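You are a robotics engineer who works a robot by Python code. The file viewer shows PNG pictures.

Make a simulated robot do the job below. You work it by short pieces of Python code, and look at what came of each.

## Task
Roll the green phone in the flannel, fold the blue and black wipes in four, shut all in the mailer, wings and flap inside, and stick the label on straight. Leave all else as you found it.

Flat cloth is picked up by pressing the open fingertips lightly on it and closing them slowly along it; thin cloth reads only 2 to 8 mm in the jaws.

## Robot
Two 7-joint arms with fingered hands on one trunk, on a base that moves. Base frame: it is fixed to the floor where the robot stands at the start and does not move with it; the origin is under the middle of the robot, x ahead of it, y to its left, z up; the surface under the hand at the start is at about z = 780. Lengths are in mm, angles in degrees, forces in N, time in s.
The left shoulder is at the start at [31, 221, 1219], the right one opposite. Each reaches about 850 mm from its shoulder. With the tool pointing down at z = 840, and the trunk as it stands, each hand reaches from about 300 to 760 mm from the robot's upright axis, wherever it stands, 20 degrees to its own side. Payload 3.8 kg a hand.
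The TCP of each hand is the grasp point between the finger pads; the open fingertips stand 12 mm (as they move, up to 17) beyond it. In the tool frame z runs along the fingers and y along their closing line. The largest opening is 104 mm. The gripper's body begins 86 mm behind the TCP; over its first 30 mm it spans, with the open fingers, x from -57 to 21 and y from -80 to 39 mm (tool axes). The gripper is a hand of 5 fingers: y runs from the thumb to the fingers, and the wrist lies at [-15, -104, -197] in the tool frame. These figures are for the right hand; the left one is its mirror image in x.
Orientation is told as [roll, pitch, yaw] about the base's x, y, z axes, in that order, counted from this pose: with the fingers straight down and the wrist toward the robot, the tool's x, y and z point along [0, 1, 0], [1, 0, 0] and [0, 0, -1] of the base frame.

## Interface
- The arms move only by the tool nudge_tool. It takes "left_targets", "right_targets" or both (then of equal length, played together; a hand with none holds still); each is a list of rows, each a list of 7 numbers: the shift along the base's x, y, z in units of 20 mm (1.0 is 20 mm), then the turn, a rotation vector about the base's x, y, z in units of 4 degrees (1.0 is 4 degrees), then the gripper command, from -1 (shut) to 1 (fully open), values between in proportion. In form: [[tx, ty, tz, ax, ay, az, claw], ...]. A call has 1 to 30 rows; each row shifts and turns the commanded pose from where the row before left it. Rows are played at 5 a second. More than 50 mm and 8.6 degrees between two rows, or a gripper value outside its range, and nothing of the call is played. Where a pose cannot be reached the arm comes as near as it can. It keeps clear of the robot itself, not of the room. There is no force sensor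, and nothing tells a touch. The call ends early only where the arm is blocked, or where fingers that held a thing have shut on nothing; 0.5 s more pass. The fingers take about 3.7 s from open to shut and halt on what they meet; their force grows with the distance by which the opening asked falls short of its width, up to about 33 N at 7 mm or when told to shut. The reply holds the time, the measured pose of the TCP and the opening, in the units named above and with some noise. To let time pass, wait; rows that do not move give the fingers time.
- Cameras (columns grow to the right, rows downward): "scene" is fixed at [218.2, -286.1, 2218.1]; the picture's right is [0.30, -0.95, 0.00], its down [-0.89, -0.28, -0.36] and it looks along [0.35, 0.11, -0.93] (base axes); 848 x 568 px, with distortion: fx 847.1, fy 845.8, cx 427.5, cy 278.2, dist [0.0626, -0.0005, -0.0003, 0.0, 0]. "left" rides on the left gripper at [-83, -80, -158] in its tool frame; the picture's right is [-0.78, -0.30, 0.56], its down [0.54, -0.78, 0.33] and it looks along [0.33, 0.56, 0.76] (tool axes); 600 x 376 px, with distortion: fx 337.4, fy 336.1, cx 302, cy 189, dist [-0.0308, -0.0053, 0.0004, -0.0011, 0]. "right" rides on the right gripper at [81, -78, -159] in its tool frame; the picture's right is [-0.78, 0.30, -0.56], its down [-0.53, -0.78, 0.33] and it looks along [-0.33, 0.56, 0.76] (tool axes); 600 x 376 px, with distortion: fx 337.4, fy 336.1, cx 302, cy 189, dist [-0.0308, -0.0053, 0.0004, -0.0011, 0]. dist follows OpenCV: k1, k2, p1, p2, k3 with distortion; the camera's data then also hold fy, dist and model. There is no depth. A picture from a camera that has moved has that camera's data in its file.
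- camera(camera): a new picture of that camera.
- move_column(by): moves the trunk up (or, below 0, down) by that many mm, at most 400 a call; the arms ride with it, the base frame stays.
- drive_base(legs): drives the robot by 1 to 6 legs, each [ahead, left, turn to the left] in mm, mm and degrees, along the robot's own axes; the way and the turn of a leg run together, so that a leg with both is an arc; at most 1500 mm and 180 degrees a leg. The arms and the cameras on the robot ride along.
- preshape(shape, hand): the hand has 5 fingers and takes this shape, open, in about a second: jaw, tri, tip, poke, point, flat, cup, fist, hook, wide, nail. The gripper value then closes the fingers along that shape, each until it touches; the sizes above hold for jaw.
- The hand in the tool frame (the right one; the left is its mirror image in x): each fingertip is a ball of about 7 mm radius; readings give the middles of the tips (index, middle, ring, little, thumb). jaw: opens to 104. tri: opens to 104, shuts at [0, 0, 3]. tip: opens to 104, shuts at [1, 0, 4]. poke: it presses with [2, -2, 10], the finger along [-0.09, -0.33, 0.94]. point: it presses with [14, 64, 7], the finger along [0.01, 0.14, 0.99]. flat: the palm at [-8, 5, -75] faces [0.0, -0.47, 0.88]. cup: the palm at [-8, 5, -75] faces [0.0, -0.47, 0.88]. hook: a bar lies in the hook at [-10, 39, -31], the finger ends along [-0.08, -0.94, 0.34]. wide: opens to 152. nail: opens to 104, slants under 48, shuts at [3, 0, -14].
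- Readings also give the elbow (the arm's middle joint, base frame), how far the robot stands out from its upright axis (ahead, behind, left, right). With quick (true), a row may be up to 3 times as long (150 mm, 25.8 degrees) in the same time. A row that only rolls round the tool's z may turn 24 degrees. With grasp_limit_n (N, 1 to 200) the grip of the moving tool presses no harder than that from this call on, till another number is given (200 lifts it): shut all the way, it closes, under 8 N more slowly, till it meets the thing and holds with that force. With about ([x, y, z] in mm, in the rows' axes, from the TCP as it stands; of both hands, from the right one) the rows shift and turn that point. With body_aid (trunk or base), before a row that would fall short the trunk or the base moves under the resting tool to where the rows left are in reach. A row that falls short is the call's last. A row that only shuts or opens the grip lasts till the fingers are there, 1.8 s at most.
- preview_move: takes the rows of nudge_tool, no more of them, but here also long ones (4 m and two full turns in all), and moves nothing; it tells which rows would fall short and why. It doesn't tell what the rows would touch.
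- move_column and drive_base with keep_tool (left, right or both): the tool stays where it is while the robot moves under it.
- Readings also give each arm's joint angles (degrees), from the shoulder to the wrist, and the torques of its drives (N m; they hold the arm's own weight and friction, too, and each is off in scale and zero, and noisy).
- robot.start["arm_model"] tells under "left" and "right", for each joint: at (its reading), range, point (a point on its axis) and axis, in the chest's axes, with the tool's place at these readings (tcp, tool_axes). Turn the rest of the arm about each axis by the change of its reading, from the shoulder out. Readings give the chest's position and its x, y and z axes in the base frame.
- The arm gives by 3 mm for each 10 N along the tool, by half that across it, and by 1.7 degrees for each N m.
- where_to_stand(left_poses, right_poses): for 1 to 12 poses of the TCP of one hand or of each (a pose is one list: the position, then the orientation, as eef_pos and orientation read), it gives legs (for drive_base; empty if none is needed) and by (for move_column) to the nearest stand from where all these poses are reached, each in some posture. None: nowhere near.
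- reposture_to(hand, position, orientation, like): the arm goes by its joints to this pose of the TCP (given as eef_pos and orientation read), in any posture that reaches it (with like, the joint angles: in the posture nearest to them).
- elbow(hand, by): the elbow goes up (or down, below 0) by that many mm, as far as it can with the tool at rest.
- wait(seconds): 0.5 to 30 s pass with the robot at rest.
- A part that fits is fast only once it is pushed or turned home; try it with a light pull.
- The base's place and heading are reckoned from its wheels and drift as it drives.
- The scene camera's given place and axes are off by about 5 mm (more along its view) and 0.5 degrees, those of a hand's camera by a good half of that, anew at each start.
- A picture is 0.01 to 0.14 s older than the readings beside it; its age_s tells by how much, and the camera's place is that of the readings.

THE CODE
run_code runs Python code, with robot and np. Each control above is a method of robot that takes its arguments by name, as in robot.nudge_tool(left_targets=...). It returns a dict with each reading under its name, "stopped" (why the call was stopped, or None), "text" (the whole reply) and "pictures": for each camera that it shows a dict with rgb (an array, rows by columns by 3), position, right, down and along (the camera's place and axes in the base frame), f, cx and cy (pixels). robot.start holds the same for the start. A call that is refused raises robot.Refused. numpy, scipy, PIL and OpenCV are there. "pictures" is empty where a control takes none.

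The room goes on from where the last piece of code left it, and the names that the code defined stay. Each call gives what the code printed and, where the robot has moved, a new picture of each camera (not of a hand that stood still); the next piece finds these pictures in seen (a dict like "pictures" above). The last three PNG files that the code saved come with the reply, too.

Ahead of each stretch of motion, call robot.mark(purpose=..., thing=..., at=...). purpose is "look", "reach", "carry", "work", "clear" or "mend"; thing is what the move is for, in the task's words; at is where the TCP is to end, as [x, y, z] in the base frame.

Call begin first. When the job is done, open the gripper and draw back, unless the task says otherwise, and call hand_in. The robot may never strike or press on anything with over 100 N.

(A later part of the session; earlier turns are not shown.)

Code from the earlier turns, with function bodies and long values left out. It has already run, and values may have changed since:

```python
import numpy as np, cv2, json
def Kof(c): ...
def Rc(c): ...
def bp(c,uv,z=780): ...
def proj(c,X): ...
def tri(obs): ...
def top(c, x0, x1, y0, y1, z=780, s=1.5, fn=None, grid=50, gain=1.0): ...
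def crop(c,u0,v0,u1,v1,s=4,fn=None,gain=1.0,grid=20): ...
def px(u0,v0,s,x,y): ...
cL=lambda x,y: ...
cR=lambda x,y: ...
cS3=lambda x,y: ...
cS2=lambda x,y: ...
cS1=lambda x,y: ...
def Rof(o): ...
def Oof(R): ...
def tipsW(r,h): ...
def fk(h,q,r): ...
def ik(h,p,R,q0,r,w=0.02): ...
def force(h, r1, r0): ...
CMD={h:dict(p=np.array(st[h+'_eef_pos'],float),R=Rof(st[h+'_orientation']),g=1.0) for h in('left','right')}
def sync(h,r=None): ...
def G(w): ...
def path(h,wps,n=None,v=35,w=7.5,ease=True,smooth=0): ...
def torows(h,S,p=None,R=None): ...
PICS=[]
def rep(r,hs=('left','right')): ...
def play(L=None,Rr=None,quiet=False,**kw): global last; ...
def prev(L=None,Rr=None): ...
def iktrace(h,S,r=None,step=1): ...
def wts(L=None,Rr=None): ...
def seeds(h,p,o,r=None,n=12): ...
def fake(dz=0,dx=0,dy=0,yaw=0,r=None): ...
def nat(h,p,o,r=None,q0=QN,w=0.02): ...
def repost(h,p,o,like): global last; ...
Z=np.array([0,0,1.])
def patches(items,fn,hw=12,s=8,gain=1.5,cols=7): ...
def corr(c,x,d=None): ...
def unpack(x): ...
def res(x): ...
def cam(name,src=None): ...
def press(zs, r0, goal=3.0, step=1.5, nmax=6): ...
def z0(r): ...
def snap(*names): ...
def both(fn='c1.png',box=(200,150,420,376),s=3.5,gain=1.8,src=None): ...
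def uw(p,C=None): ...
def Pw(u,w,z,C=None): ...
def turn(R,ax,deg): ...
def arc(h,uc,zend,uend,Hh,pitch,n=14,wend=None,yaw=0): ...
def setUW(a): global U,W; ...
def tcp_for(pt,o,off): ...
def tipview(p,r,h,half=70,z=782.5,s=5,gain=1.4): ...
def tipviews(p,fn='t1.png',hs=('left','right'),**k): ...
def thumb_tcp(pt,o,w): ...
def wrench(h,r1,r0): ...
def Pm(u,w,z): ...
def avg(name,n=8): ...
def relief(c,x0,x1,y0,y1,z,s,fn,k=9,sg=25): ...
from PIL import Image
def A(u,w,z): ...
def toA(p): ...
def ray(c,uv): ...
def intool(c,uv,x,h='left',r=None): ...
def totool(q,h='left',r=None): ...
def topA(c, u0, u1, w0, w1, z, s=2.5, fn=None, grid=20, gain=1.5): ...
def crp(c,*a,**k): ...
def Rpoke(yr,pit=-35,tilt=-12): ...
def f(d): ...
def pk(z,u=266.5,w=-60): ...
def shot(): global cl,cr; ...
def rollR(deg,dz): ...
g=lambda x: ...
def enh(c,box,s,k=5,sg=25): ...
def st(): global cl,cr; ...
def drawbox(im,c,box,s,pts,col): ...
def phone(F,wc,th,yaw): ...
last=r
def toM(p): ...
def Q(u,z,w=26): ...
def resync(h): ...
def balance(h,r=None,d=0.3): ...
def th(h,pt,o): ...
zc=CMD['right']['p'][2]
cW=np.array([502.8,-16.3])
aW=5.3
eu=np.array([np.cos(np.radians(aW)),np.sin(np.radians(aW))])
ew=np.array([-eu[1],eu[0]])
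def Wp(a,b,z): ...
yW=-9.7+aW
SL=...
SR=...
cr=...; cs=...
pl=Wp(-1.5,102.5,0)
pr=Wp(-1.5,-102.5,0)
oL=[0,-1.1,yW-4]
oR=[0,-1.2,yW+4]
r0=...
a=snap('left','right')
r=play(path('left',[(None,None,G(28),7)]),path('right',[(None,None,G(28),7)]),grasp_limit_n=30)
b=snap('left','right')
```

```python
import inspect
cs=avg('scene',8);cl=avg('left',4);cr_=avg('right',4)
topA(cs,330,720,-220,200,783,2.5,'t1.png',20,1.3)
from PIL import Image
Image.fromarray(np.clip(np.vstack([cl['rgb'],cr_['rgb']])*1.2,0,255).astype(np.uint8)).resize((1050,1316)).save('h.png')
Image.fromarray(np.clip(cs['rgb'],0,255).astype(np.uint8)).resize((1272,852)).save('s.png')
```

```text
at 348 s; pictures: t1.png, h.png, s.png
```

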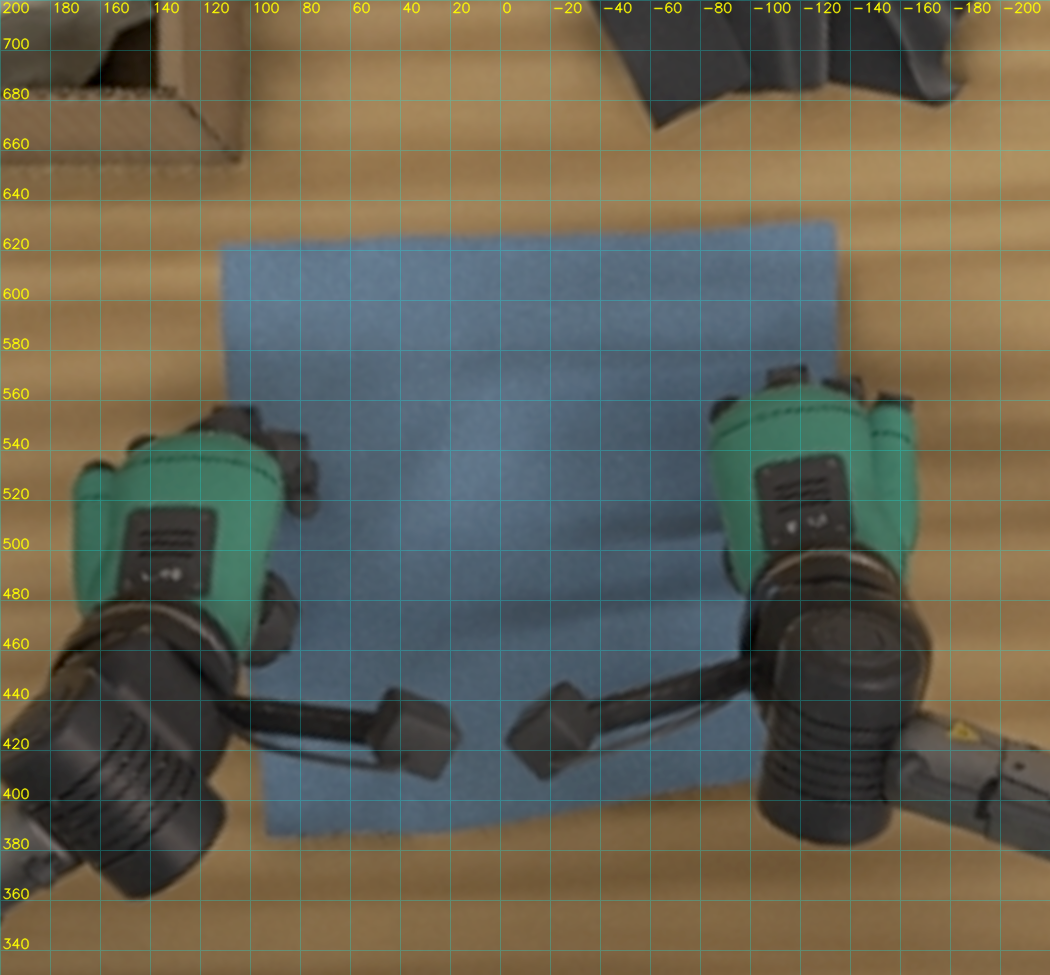

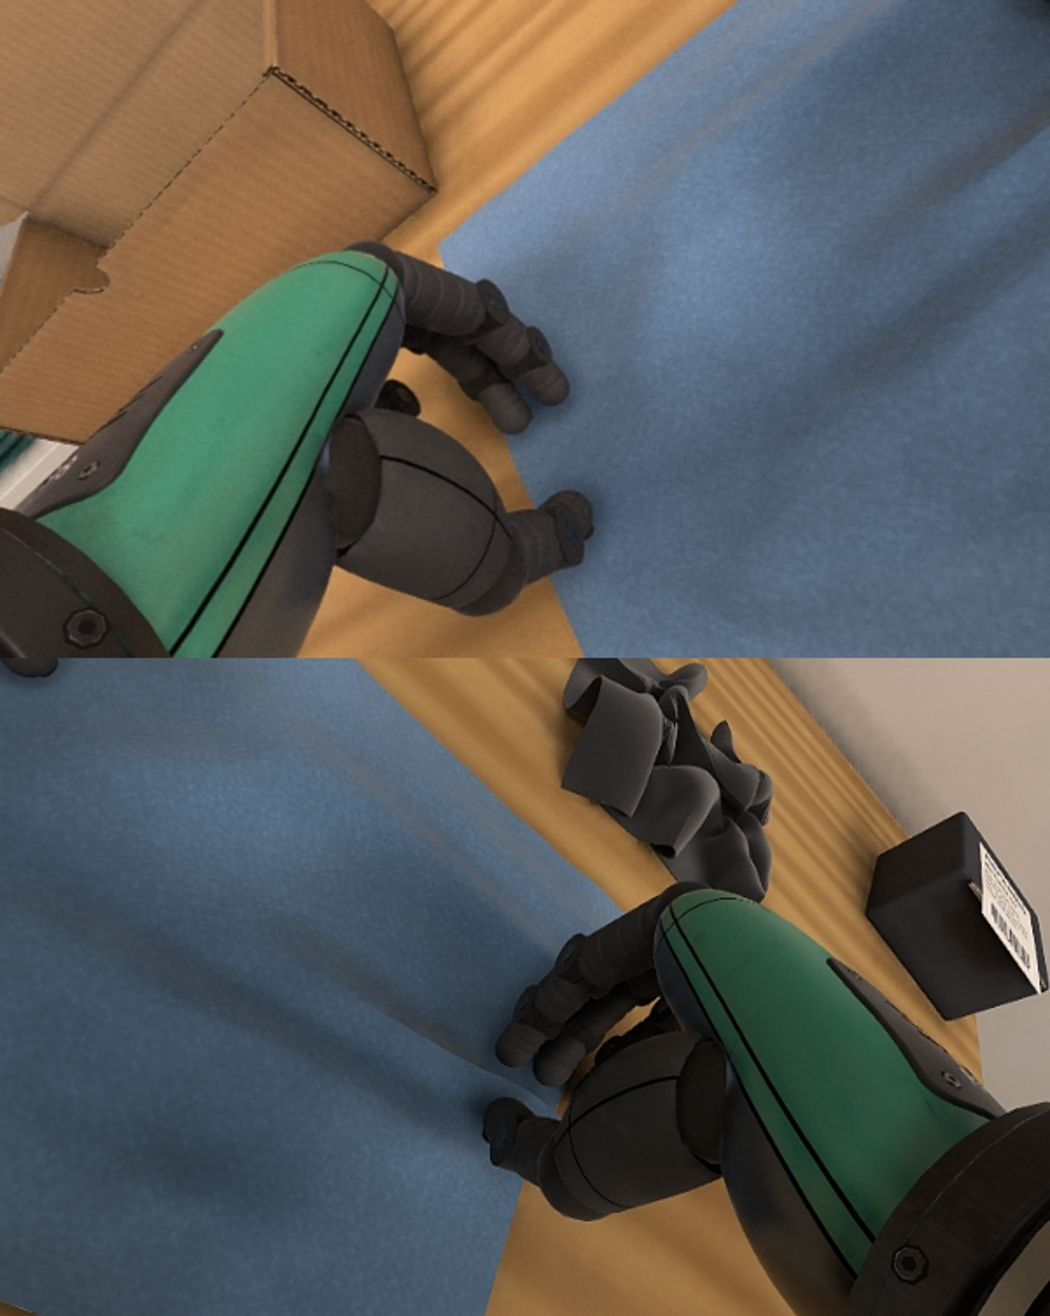

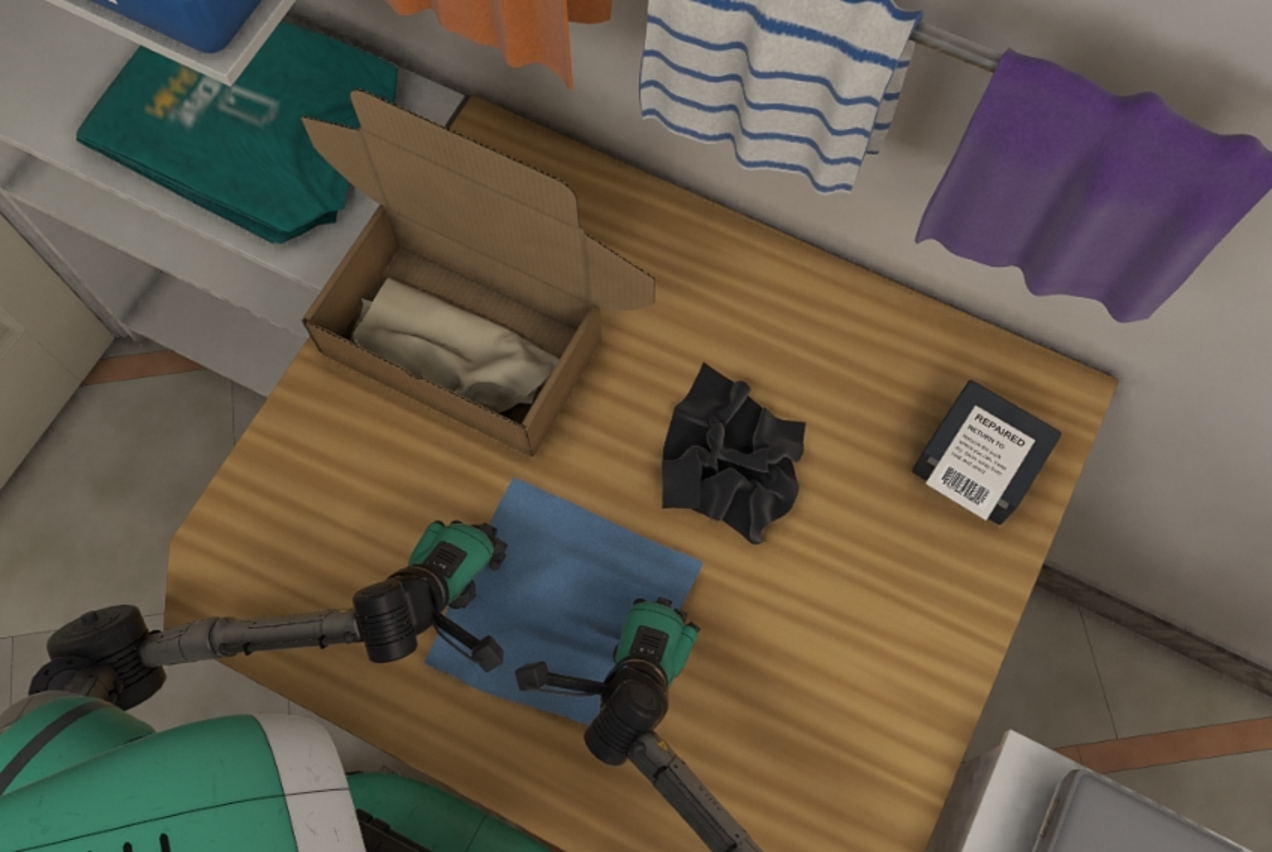

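```python
crp(cl,240,150,400,350,5,'a.png',1.5);crp(cr_,220,160,380,340,5,'b.png',1.8)
for h in('left','right'):
    T=tipsW(last,h);print(h,[ (np.round(toA(t)[:2],1).tolist(),round(t[2],1)) for t in T], 'bal',balance(h))
import textwrap
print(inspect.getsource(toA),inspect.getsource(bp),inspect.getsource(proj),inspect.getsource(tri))
```

```text
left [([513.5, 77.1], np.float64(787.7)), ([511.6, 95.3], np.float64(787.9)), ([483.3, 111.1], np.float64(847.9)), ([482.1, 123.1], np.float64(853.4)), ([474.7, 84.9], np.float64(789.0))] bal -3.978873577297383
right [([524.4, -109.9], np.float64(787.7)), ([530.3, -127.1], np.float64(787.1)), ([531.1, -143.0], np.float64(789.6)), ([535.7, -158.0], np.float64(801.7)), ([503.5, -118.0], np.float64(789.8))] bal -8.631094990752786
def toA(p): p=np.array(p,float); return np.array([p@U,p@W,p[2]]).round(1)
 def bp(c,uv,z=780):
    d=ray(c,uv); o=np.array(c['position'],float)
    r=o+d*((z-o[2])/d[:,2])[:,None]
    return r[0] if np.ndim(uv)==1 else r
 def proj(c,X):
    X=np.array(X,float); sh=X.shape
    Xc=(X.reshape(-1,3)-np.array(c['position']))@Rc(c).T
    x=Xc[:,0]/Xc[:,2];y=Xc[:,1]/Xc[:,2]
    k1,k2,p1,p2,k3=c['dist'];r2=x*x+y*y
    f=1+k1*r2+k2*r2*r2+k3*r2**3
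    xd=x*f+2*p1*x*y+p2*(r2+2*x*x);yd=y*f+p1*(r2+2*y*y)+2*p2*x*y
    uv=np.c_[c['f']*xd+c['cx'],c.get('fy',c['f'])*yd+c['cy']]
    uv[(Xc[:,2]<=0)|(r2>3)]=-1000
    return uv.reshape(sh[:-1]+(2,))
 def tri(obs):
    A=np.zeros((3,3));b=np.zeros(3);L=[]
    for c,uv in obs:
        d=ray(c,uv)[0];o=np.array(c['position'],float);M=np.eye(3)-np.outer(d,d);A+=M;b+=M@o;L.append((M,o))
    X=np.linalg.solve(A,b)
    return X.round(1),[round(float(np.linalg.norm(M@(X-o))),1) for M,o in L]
at 348 s; pictures: a.png, b.png
```

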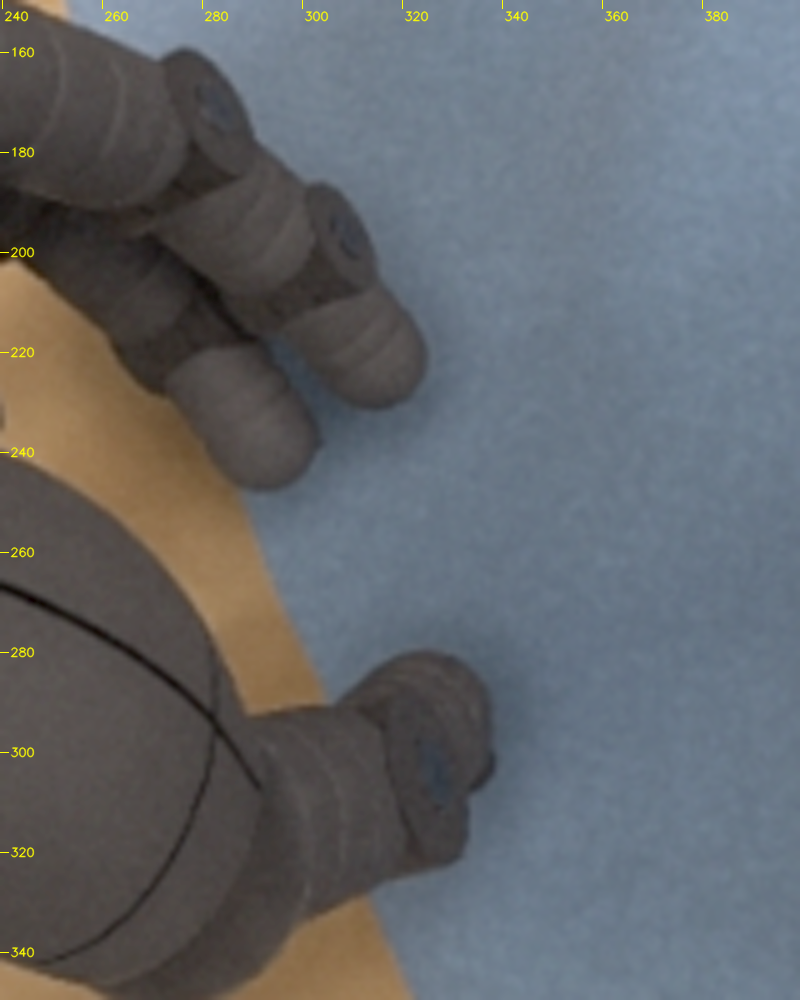

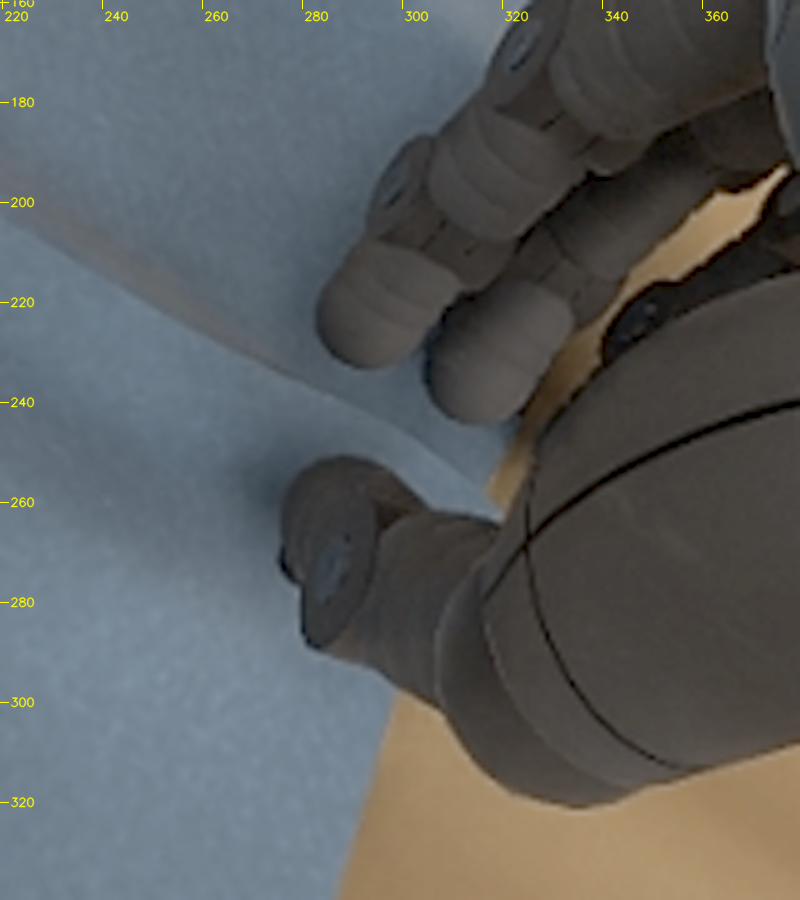

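```python
print(len(PICS))
for r in PICS[-40:]:
    s=''
    for h in('left','right'):
        T=np.array(r[h+'_fingertips'])
        s+=f" | {r[h+'_shape'][:3]} w{r[h+'_gripper_width']:5.1f} z{r[h+'_eef_pos'][2]:6.1f} o{r[h+'_orientation'][0]:5.1f},{r[h+'_orientation'][1]:5.1f},{r[h+'_orientation'][2]:6.1f} i{T[0,1]:5.1f},{T[0,2]:4.1f} m{T[1,1]:5.1f},{T[1,2]:4.1f} t{T[4,1]:5.1f},{T[4,2]:4.1f}"
    print(r['t'],s)
```

```text
0
at 348 s; pictures: none, as the robot has not moved
```

```python
LOG=[]
_nt=robot.nudge_tool
def tips(r=None):
    r=r or last
    for h in('left','right'):
        T=np.array(r[h+'_fingertips']);Wd=tipsW(r,h)
        print(h,f"w{r[h+'_gripper_width']} z{r[h+'_eef_pos'][2]} o{r[h+'_orientation']} i{T[0,1:]} m{T[1,1:]} t{T[4,1:]} zW i{Wd[0,2]:.1f} m{Wd[1,2]:.1f} t{Wd[4,2]:.1f}")
pl=A(504,86,797);pr=A(520,-118,797)
robot.mark(purpose='mend',thing='blue wipe',at=pl.tolist())
L=path('left',[([*CMD['left']['p'][:2],798],None,None,1),(pl,[0,0.2,-8.4],G(70),7),(None,None,None,2)])
Rr=path('right',[([*CMD['right']['p'][:2],798],None,None,1),(pr,[0,-0.3,-0.4],G(70),7),(None,None,None,2)])
r0=play(L,Rr);r0['left_z0']=797;r0['right_z0']=797;LOG.append(r0)
tips()
cs=avg('scene',6);topA(cs,330,720,-220,200,783,2.5,'t1.png',20,1.3)
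```

```text
left [511.1, -0.2, 797.7] [0.1, -0.1, -8.2] w 67.9 err [-0.2 -0.1  0.7] q [35, 27, -48, 125, 8, -96, 54]
right [493.1, -203.9, 797.6] [0.2, -0.4, -0.6] w 67.0 err [0.4 0.  0.6] q [75, 62, -85, 128, 35, -66, 68]
left w67.9 z797.7 o[0.1, -0.1, -8.2] i[42.1  3.6] m[41.5  3.9] t[-42.8   2.3] zW i794.2 m793.9 t795.3
right w67.0 z797.6 o[0.2, -0.4, -0.6] i[41.9  3.9] m[41.8  4.2] t[-43.6   3.3] zW i794.0 m793.7 t794.0
at 350 s; pictures: scene, right, left, t1.png
```

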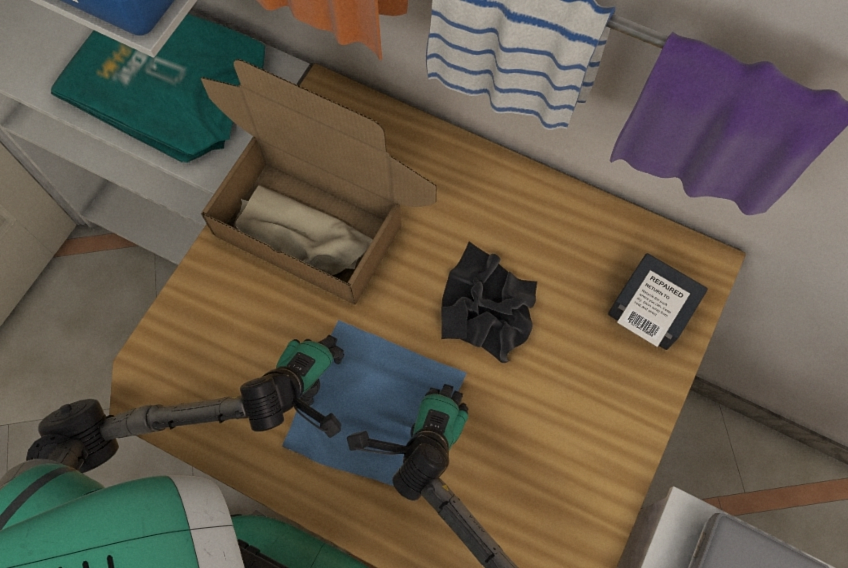

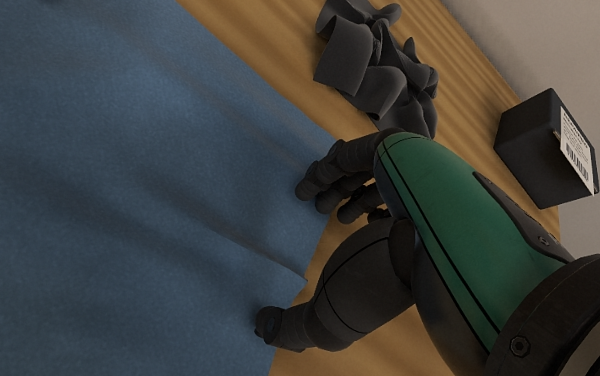

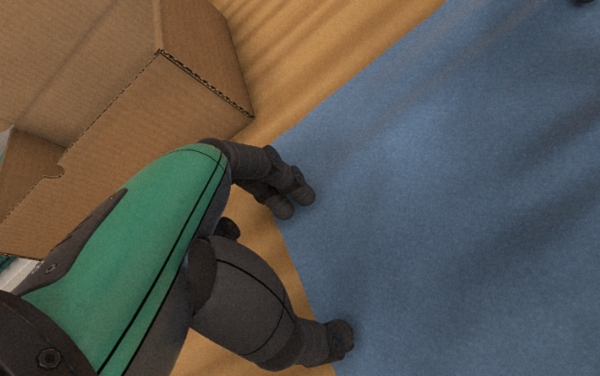

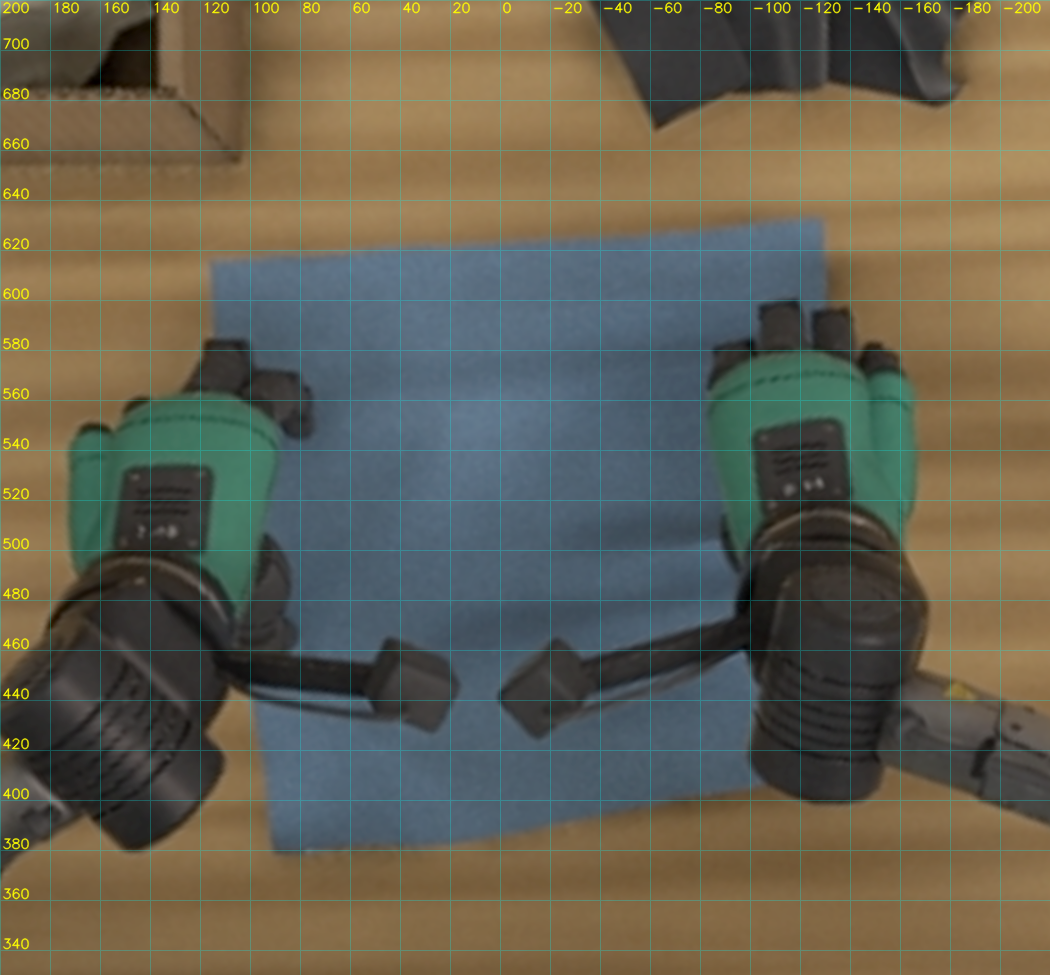

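```python
pl=A(496.5,86,794);pr=A(520,-118,794)
robot.mark(purpose='reach',thing='blue wipe',at=[*pl[:2],790])
r=play(path('left',[(pl,None,None,2)]),path('right',[(pr,None,None,2)]));LOG.append(r)
for h in('left','right'):print(h,force(h,r,r0).round(1))
tips()
r=press({'left':791.5,'right':791.5},r0,goal=5,step=1.3,nmax=3);LOG.append(r)
tips()
```

```text
left [504.2, 1.2, 794.4] [0.1, -0.2, -8.2] w 68.0 err [0.3 0.1 0.4] q [34, 28, -48, 126, 7, -96, 55]
right [492.7, -204.5, 794.0] [0.2, -0.4, -0.6] w 67.1 err [ 0.  -0.6  0. ] q [75, 62, -85, 128, 35, -66, 68]
left [-0.2  0.6 -0.3]
right [-0.   0.9 -0.3]
left w68.0 z794.4 o[0.1, -0.2, -8.2] i[42.1  3.6] m[41.5  3.9] t[-42.8   2.3] zW i790.9 m790.7 t791.9
right w67.1 z794.0 o[0.2, -0.4, -0.6] i[41.9  3.9] m[41.8  4.2] t[-43.6   3.3] zW i790.4 m790.1 t790.4
left 791.5 e -0.3 F [ 1.4 -0.4 -0.3]
right 791.5 e -0.4 F [-2.2 -1.3  1.3]
left 790.2 e 0.6 F [-0.2  2.1  3.2]
right 790.2 e 0.4 F [ 0.1 -0.3  0.8]
left 788.9000000000001 e 1.9 F [1.9 0.3 4.8]
right 788.9000000000001 e 2.2 F [-2.  -1.4  5.7]
left w68.6 z791.5 o[0.1, -0.3, -8.2] i[42.1  3.6] m[42.3  3.9] t[-42.8   2.3] zW i788.1 m787.8 t789.0
right w71.8 z791.7 o[0.2, -0.5, -0.6] i[41.9  3.9] m[41.8  4.2] t[-43.6   3.7] zW i788.2 m787.8 t787.6
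at 352 s; pictures: scene, right, left
```

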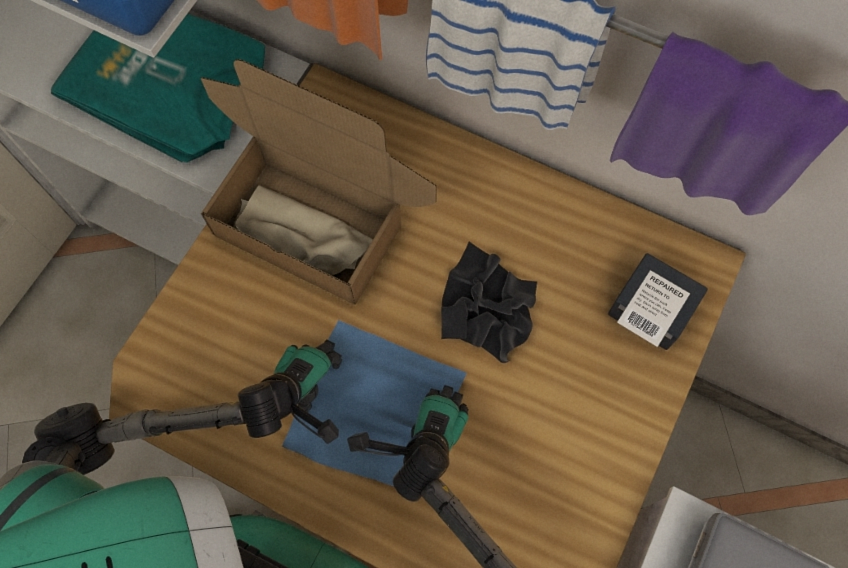

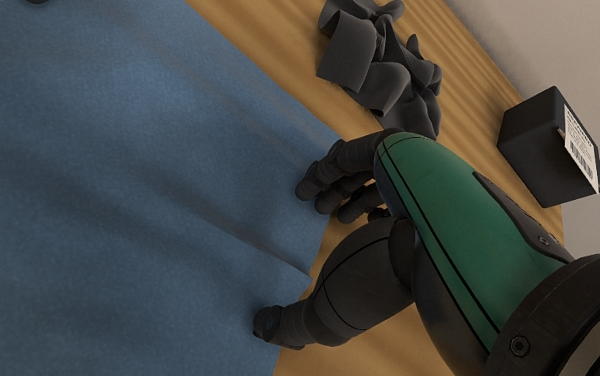

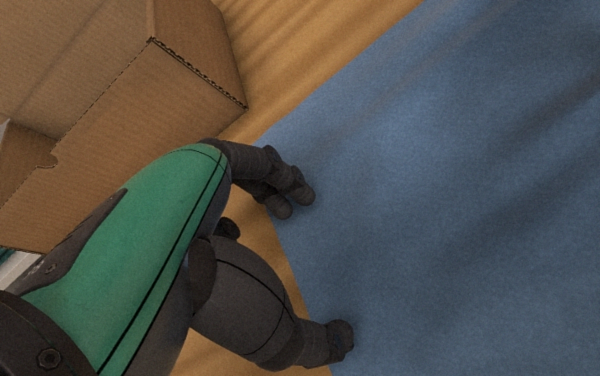

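```python
robot.mark(purpose='work',thing='blue wipe',at=CMD['left']['p'].tolist())
r=play(path('left',[(None,None,G(42),7),(None,None,None,1)]),path('right',[(None,None,G(42),7),(None,None,None,1)]),grasp_limit_n=30);LOG.append(r)
for h in('left','right'):print(h,force(h,r,r0).round(1))
tips()
cs=avg('scene',6);topA(cs,330,720,-220,200,783,2.5,'t1.png',20,1.3)
```

```text
left [503.9, 1.5, 792.1] [0.1, -0.2, -8.2] w 71.6 err [0.  0.4 3.2] q [34, 28, -48, 126, 6, -96, 55]
right [493.2, -204.5, 791.2] [0.2, -0.5, -0.6] w 26.8 err [ 0.5 -0.6  2.3] q [74, 62, -85, 128, 34, -65, 68]
STOPPED stopped in row 1 (left hand): the held thing left the tool; the commanded pose is now the measured one
t: 354.0
left_eef_pos: [503.9, 1.5, 792.1]
left_orientation: [0.1, -0.2, -8.2]
left_gripper_width: 71.6
left_shape: tri
left_fingertips: [[-9.4, 40.2, 4.7], [7.5, 40.5, 4.3], [24.4, -7.0, -55.5], [36.0, -8.8, -62.0], [0.2, -46.9, 3.0]]
left_joint angles: [33.7, 27.7, -48.4, 125.6, 6.5, -95.8, 54.9]
left_joint torques: [10.68, 0.56, 4.63, 5.24, -0.74, 0.64, -0.01]
left_elbow: [290.8, 317.1, 870.0]
right_eef_pos: [493.2, -204.5, 791.2]
right_orientation: [0.2, -0.5, -0.6]
right_gripper_width: 26.8
right_shape: jaw
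right_fingertips: [[5.7, 16.2, 2.9], [-11.2, 18.4, 2.9], [-28.4, 15.0, -0.4], [-41
left [ 1.7 -0.   1.7]
right [-1.2 -0.7  3.1]
left w71.6 z792.1 o[0.1, -0.2, -8.2] i[40.2  4.7] m[40.5  4.3] t[-46.9   3. ] zW i787.5 m788.0 t788.9
right w26.8 z791.2 o[0.2, -0.5, -0.6] i[16.2  2.9] m[18.4  2.9] t[-19.1   1.4] zW i788.5 m788.4 t789.6
at 354 s; pictures: scene, right, t1.png
```

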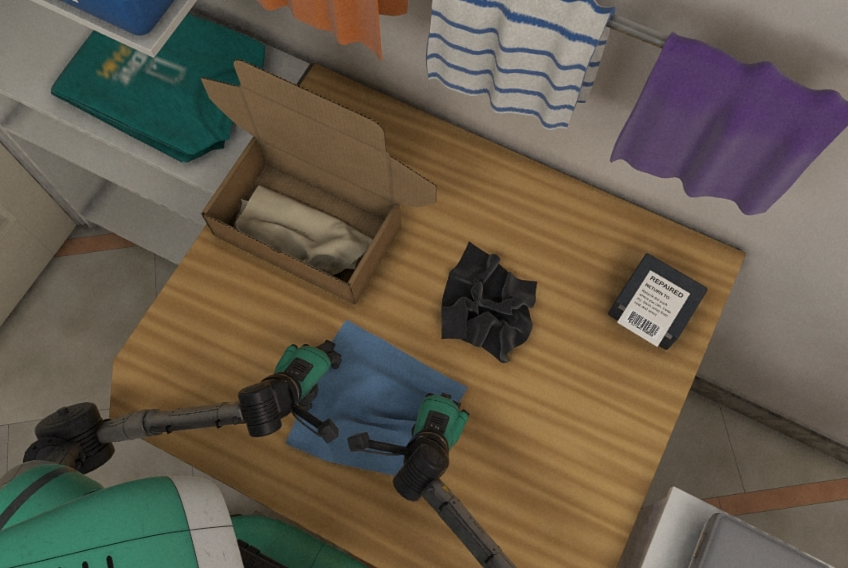

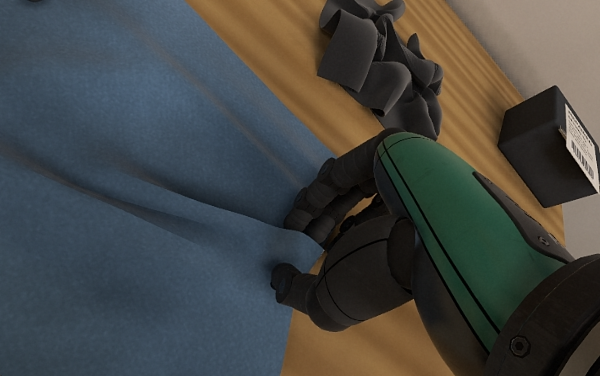

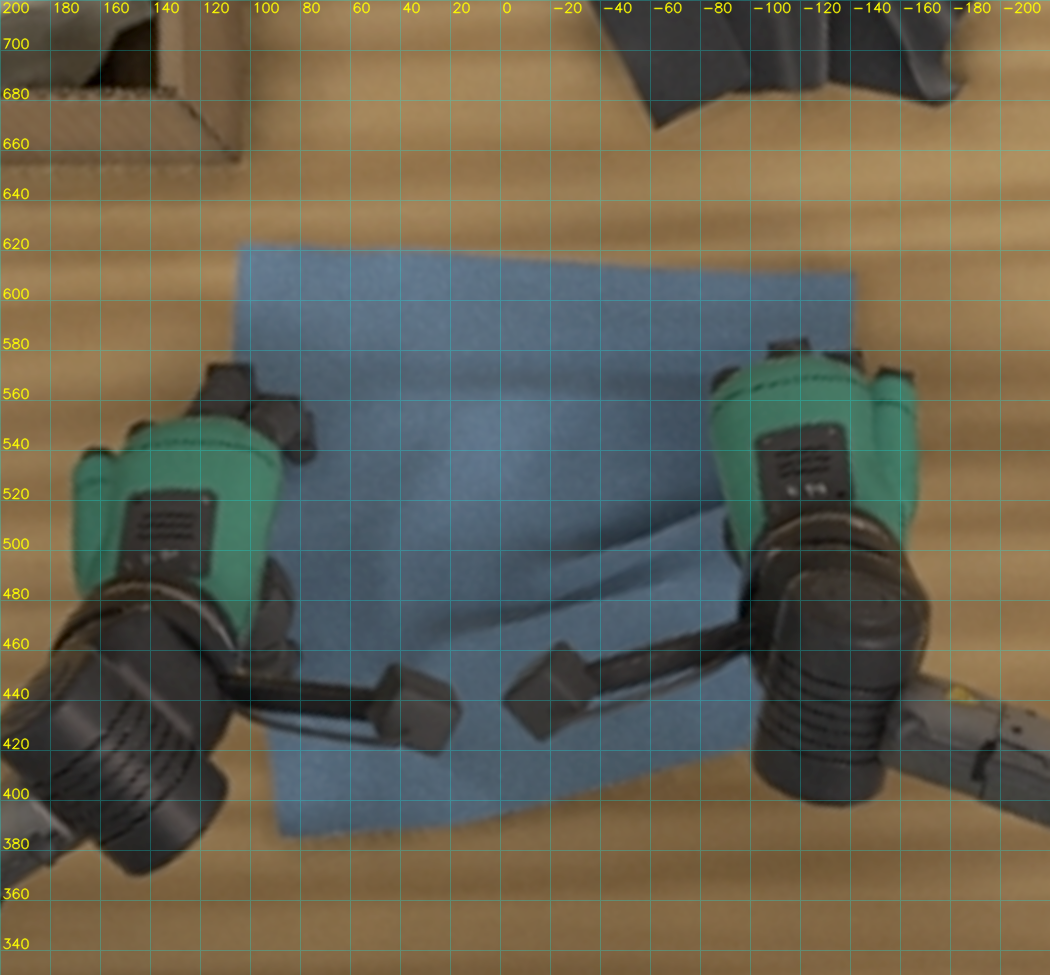

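```python
CMD['left']['g']=G(70);CMD['right']['g']=G(28)
pl=A(505,83,796)
robot.mark(purpose='reach',thing='blue wipe',at=[*pl[:2],789])
r=play(path('left',[([*CMD['left']['p'][:2],796],[0,0,-8.4],None,1),(pl,None,None,2),([*pl[:2],792],None,None,1),([*pl[:2],789.2],None,None,2)]));LOG.append(r)
print(force('left',r,r0).round(1));tips()
robot.mark(purpose='work',thing='blue wipe',at=CMD['left']['p'].tolist())
r=play(path('left',[(None,None,G(36),9),(None,None,None,1)]));LOG.append(r)
for h in('left','right'):print(h,force(h,r,r0).round(1))
tips()
cs=avg('scene',6);topA(cs,330,720,-220,200,783,2.5,'t1.png',20,1.3)
```

```text
left [512.3, -3.6, 791.4] [0.0, -0.4, -8.2] w 68.9 err [ 0.5 -0.3  2.2] q [35, 27, -48, 124, 6, -95, 54]
[0.  2.6 6. ]
left w68.9 z791.4 o[0.0, -0.4, -8.2] i[42.4  4.4] m[41.4  3.7] t[-43.3   3.2] zW i787.3 m788.0 t787.9
right w21.2 z791.4 o[0.2, -0.4, -0.6] i[15.7  3.6] m[17.   2.1] t[-19.1   1.4] zW i787.9 m789.4 t789.9
left [512.4, -3.5, 790.6] [0.0, -0.4, -8.2] w 17.5 err [ 0.6 -0.2  1.4] q [34, 27, -48, 124, 6, -95, 54]
left [2.9 0.3 3.4]
right [-0.8 -0.1  3.8]
left w17.5 z790.6 o[0.0, -0.4, -8.2] i[13.8  3.4] m[15.1  2. ] t[-7.7  0.9] zW i787.3 m788.7 t789.6
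right w21.1 z791.4 o[0.2, -0.4, -0.6] i[14.6  4. ] m[17.   2.1] t[-19.1   1.4] zW i787.5 m789.4 t789.9
at 362 s; pictures: scene, right, left, t1.png
```

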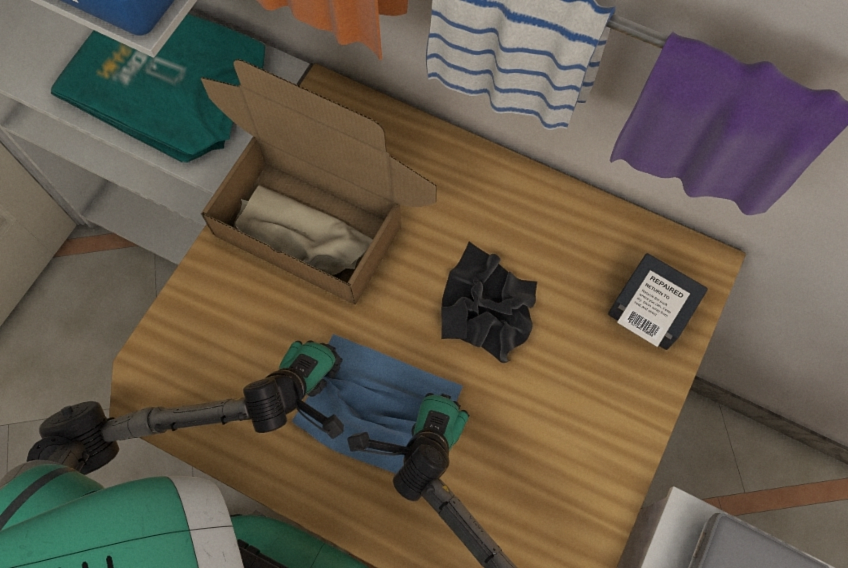

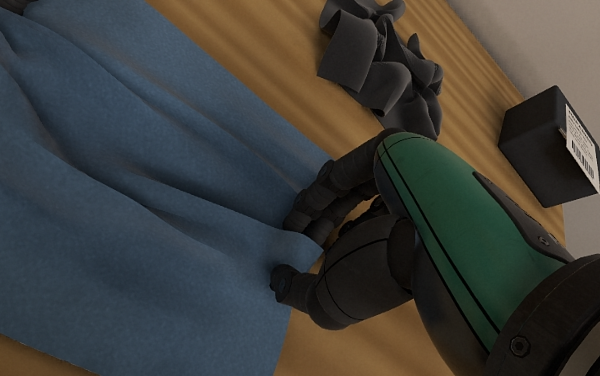

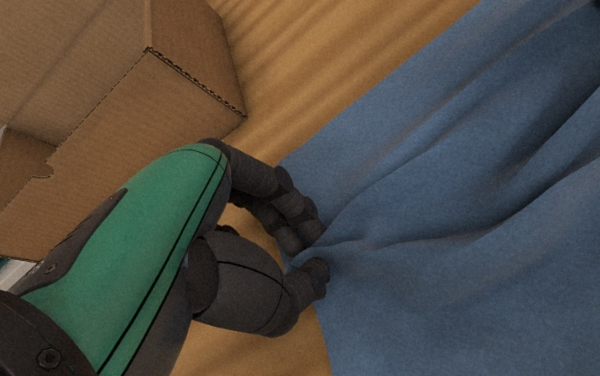

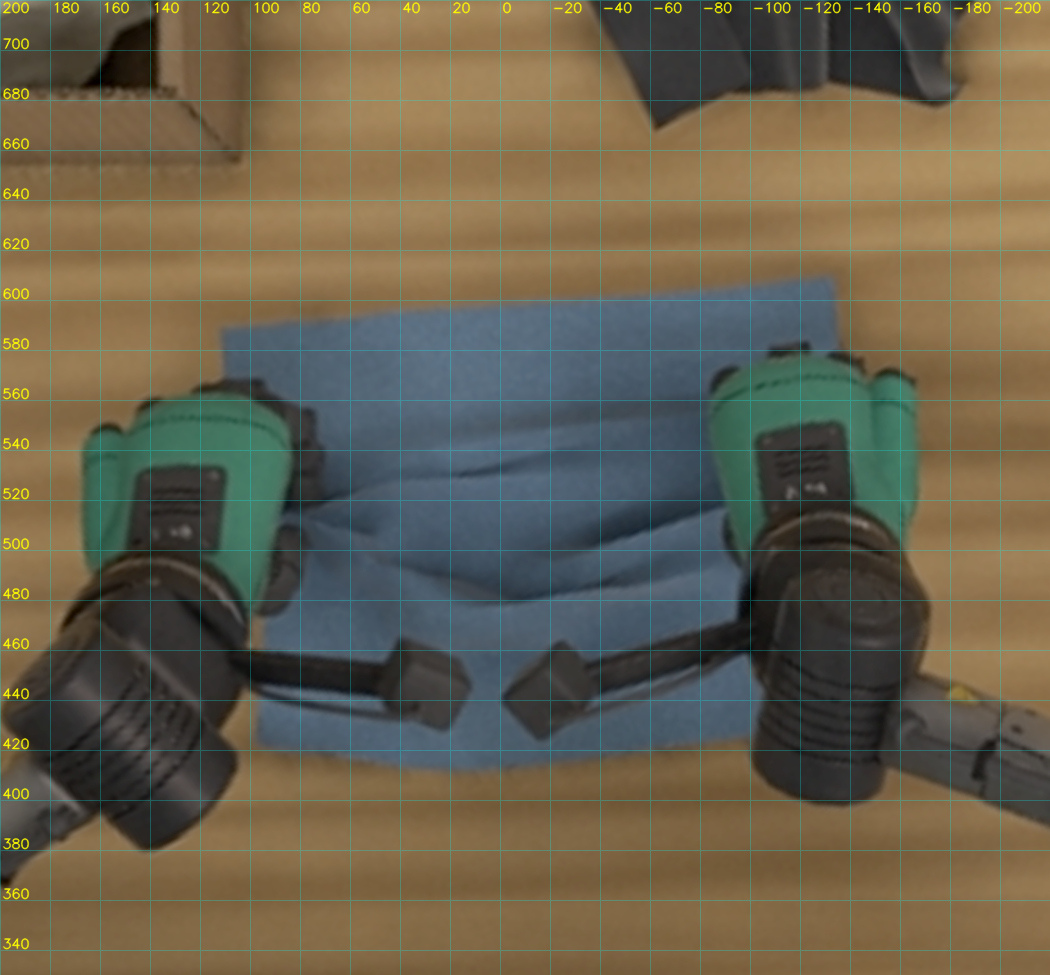

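```python
robot.mark(purpose='work',thing='blue wipe',at=CMD['left']['p'].tolist())
CMD['left']['g']=G(18);CMD['right']['g']=G(21)
L=path('left',[([*CMD['left']['p'][:2],789.0],None,G(14),1),(None,None,G(5),3),(None,None,-1,2),(None,None,None,1)])
Rr=path('right',[([*CMD['right']['p'][:2],789.3],None,G(17),1),(None,None,G(5),3),(None,None,-1,2),(None,None,None,1)])
r=play(L,Rr,grasp_limit_n=14);LOG.append(r)
tips()
cl=avg('left',3);cr_=avg('right',3)
crp(cl,240,170,400,330,5,'a.png',1.5);crp(cr_,220,170,380,330,5,'b.png',1.8)
```

```text
left [512.3, -3.6, 791.0] [-0.1, -0.4, -8.2] w 9.4 err [ 0.5 -0.3  2. ] q [34, 27, -48, 124, 6, -95, 54]
right [493.5, -203.4, 791.6] [0.3, -0.6, -0.6] w 4.4 err [0.3 1.1 2.3] q [74, 62, -85, 128, 34, -65, 68]
left w9.4 z791.0 o[-0.1, -0.4, -8.2] i[11.3  3.4] m[10.9  3. ] t[-4.5  0.3] zW i787.7 m788.1 t790.7
right w4.4 z791.6 o[0.3, -0.6, -0.6] i[7.6 4.5] m[7. 4.] t[-7.3  0.8] zW i787.2 m787.6 t790.7
at 364 s; pictures: scene, right, left, a.png, b.png
```

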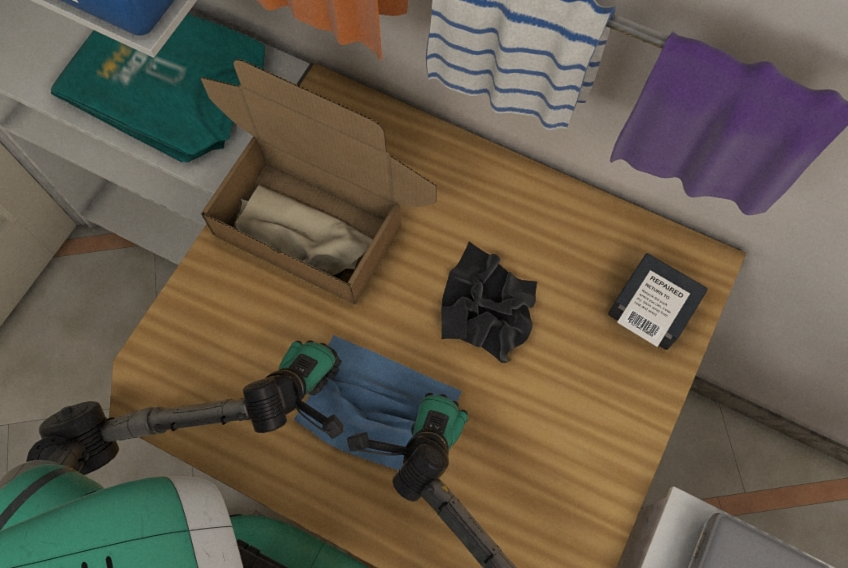

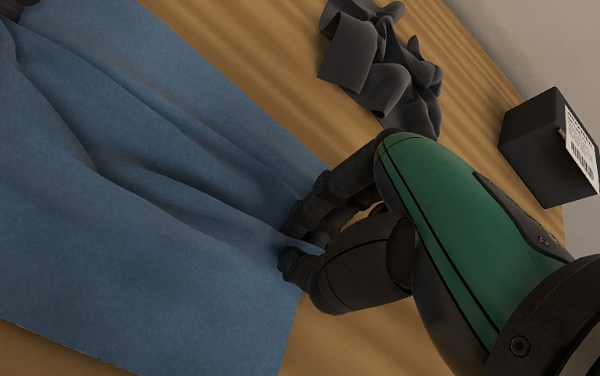

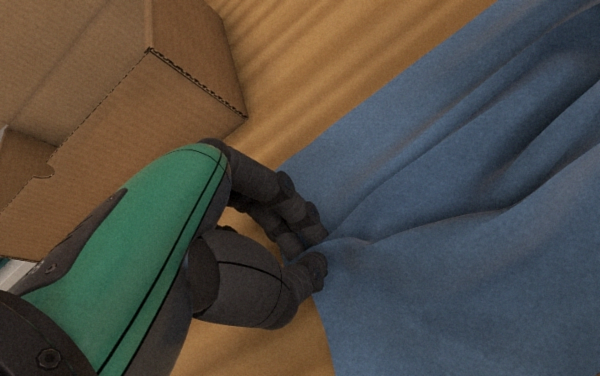

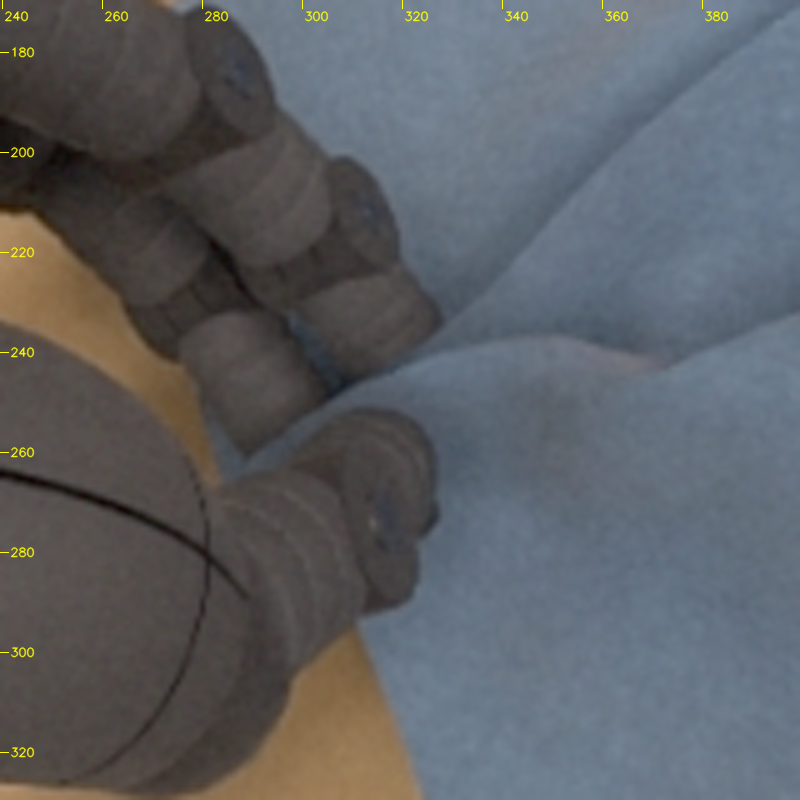

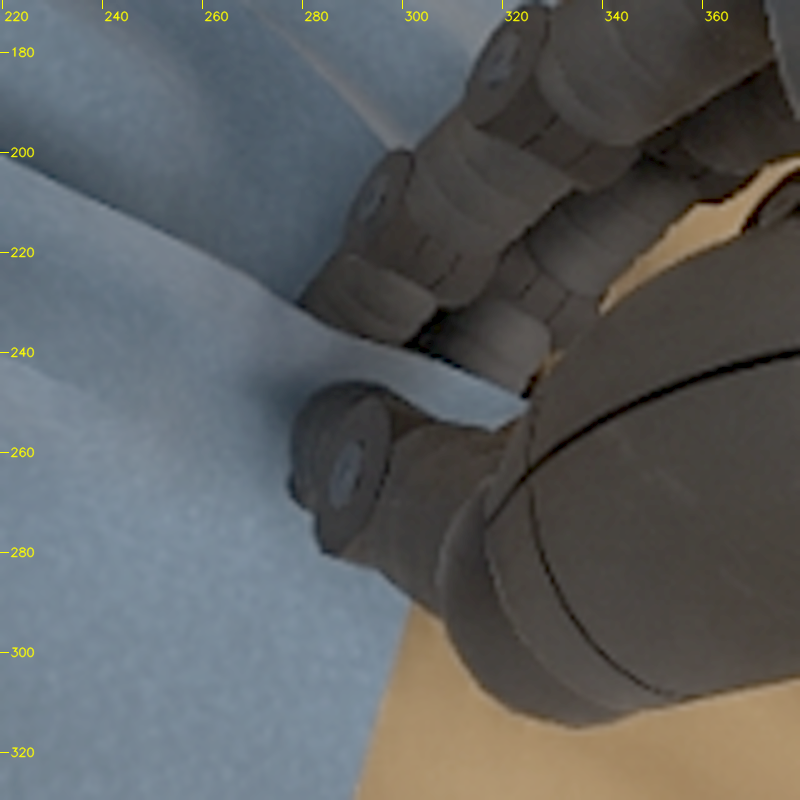

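```python
d1=A(0,0,0);PL=CMD['left']['p'].copy();PR=CMD['right']['p'].copy()
def off(P,du,dw,z): q=P+A(du,dw,0);q[2]=z;return q
wp=[(0,0,797,2),(0,0,830,3),(-8,-4,870,3),(-25,-12,900,3),(-45,-18,912,2)]
L=path('left',[(off(PL,a,b+min(1.5,(z-790)/30),z),None,None,n) for a,b,z,n in wp],smooth=1)
Rr=path('right',[(off(PR,a,b-min(1.5,(z-790)/30),z),None,None,n) for a,b,z,n in wp],smooth=1)
r=prev(L,Rr);print(r['text'][:300])
if 'every row' in r['text']:
    robot.mark(purpose='work',thing='blue wipe',at=L[-1][0].tolist())
    r=play(L,Rr);LOG.append(r);tips()
    cs=avg('scene',6);topA(cs,330,720,-220,200,783,2.5,'t1.png',20,1.3)
```

```text
every row is in reach
left fingertips at the last pose, as now bent (base frame): [[475.0, -22.0, 908.0], [477.0, -5.0, 908.0], [464.0, 13.0, 976.0], [464.0, 25.0, 981.0], [461.0, -13.0, 910.0]]
right fingertips at the last pose, as now bent (base frame): [[454.0, -210.0, 907.0], [452.0, -227.0, 907.0], [448.0, -244.0, 911.0], [450.0, -259.0, 923.0], [439.0, -215.0, 910.0]]
every row is in reach
left fingertips at the last pose, as now bent (base frame): [[475.0, -22.0, 908.0], [477.0, -5.0, 908.0], [464.0, 13.0, 976.0], [464.0, 25.0, 981.0], [461.0, -13.0, 910.0]]
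right fingertips at the last pose, as now bent (base frame): [[454.0, -210.0, 907.0], [452.0, -227.0, 907
left [464.7, -13.0, 912.1] [-0.1, -0.1, -8.3] w 8.1 err [ 0.1 -1.   0.1] q [59, 28, -56, 135, 28, -115, 70]
right [445.4, -216.7, 910.8] [0.3, -0.5, -0.7] w 1.5 err [-0.2 -0.6 -1.2] q [84, 73, -74, 142, 54, -76, 64]
left w8.1 z912.1 o[-0.1, -0.1, -8.3] i[11.3  3.4] m[10.9  3. ] t[-4.5  0.3] zW i908.7 m909.1 t911.8
right w1.5 z910.8 o[0.3, -0.5, -0.7] i[7.6 4.5] m[6.4 2.6] t[-5.4  1.8] zW i906.4 m908.2 t909.0
at 368 s; pictures: scene, right, left, t1.png
```

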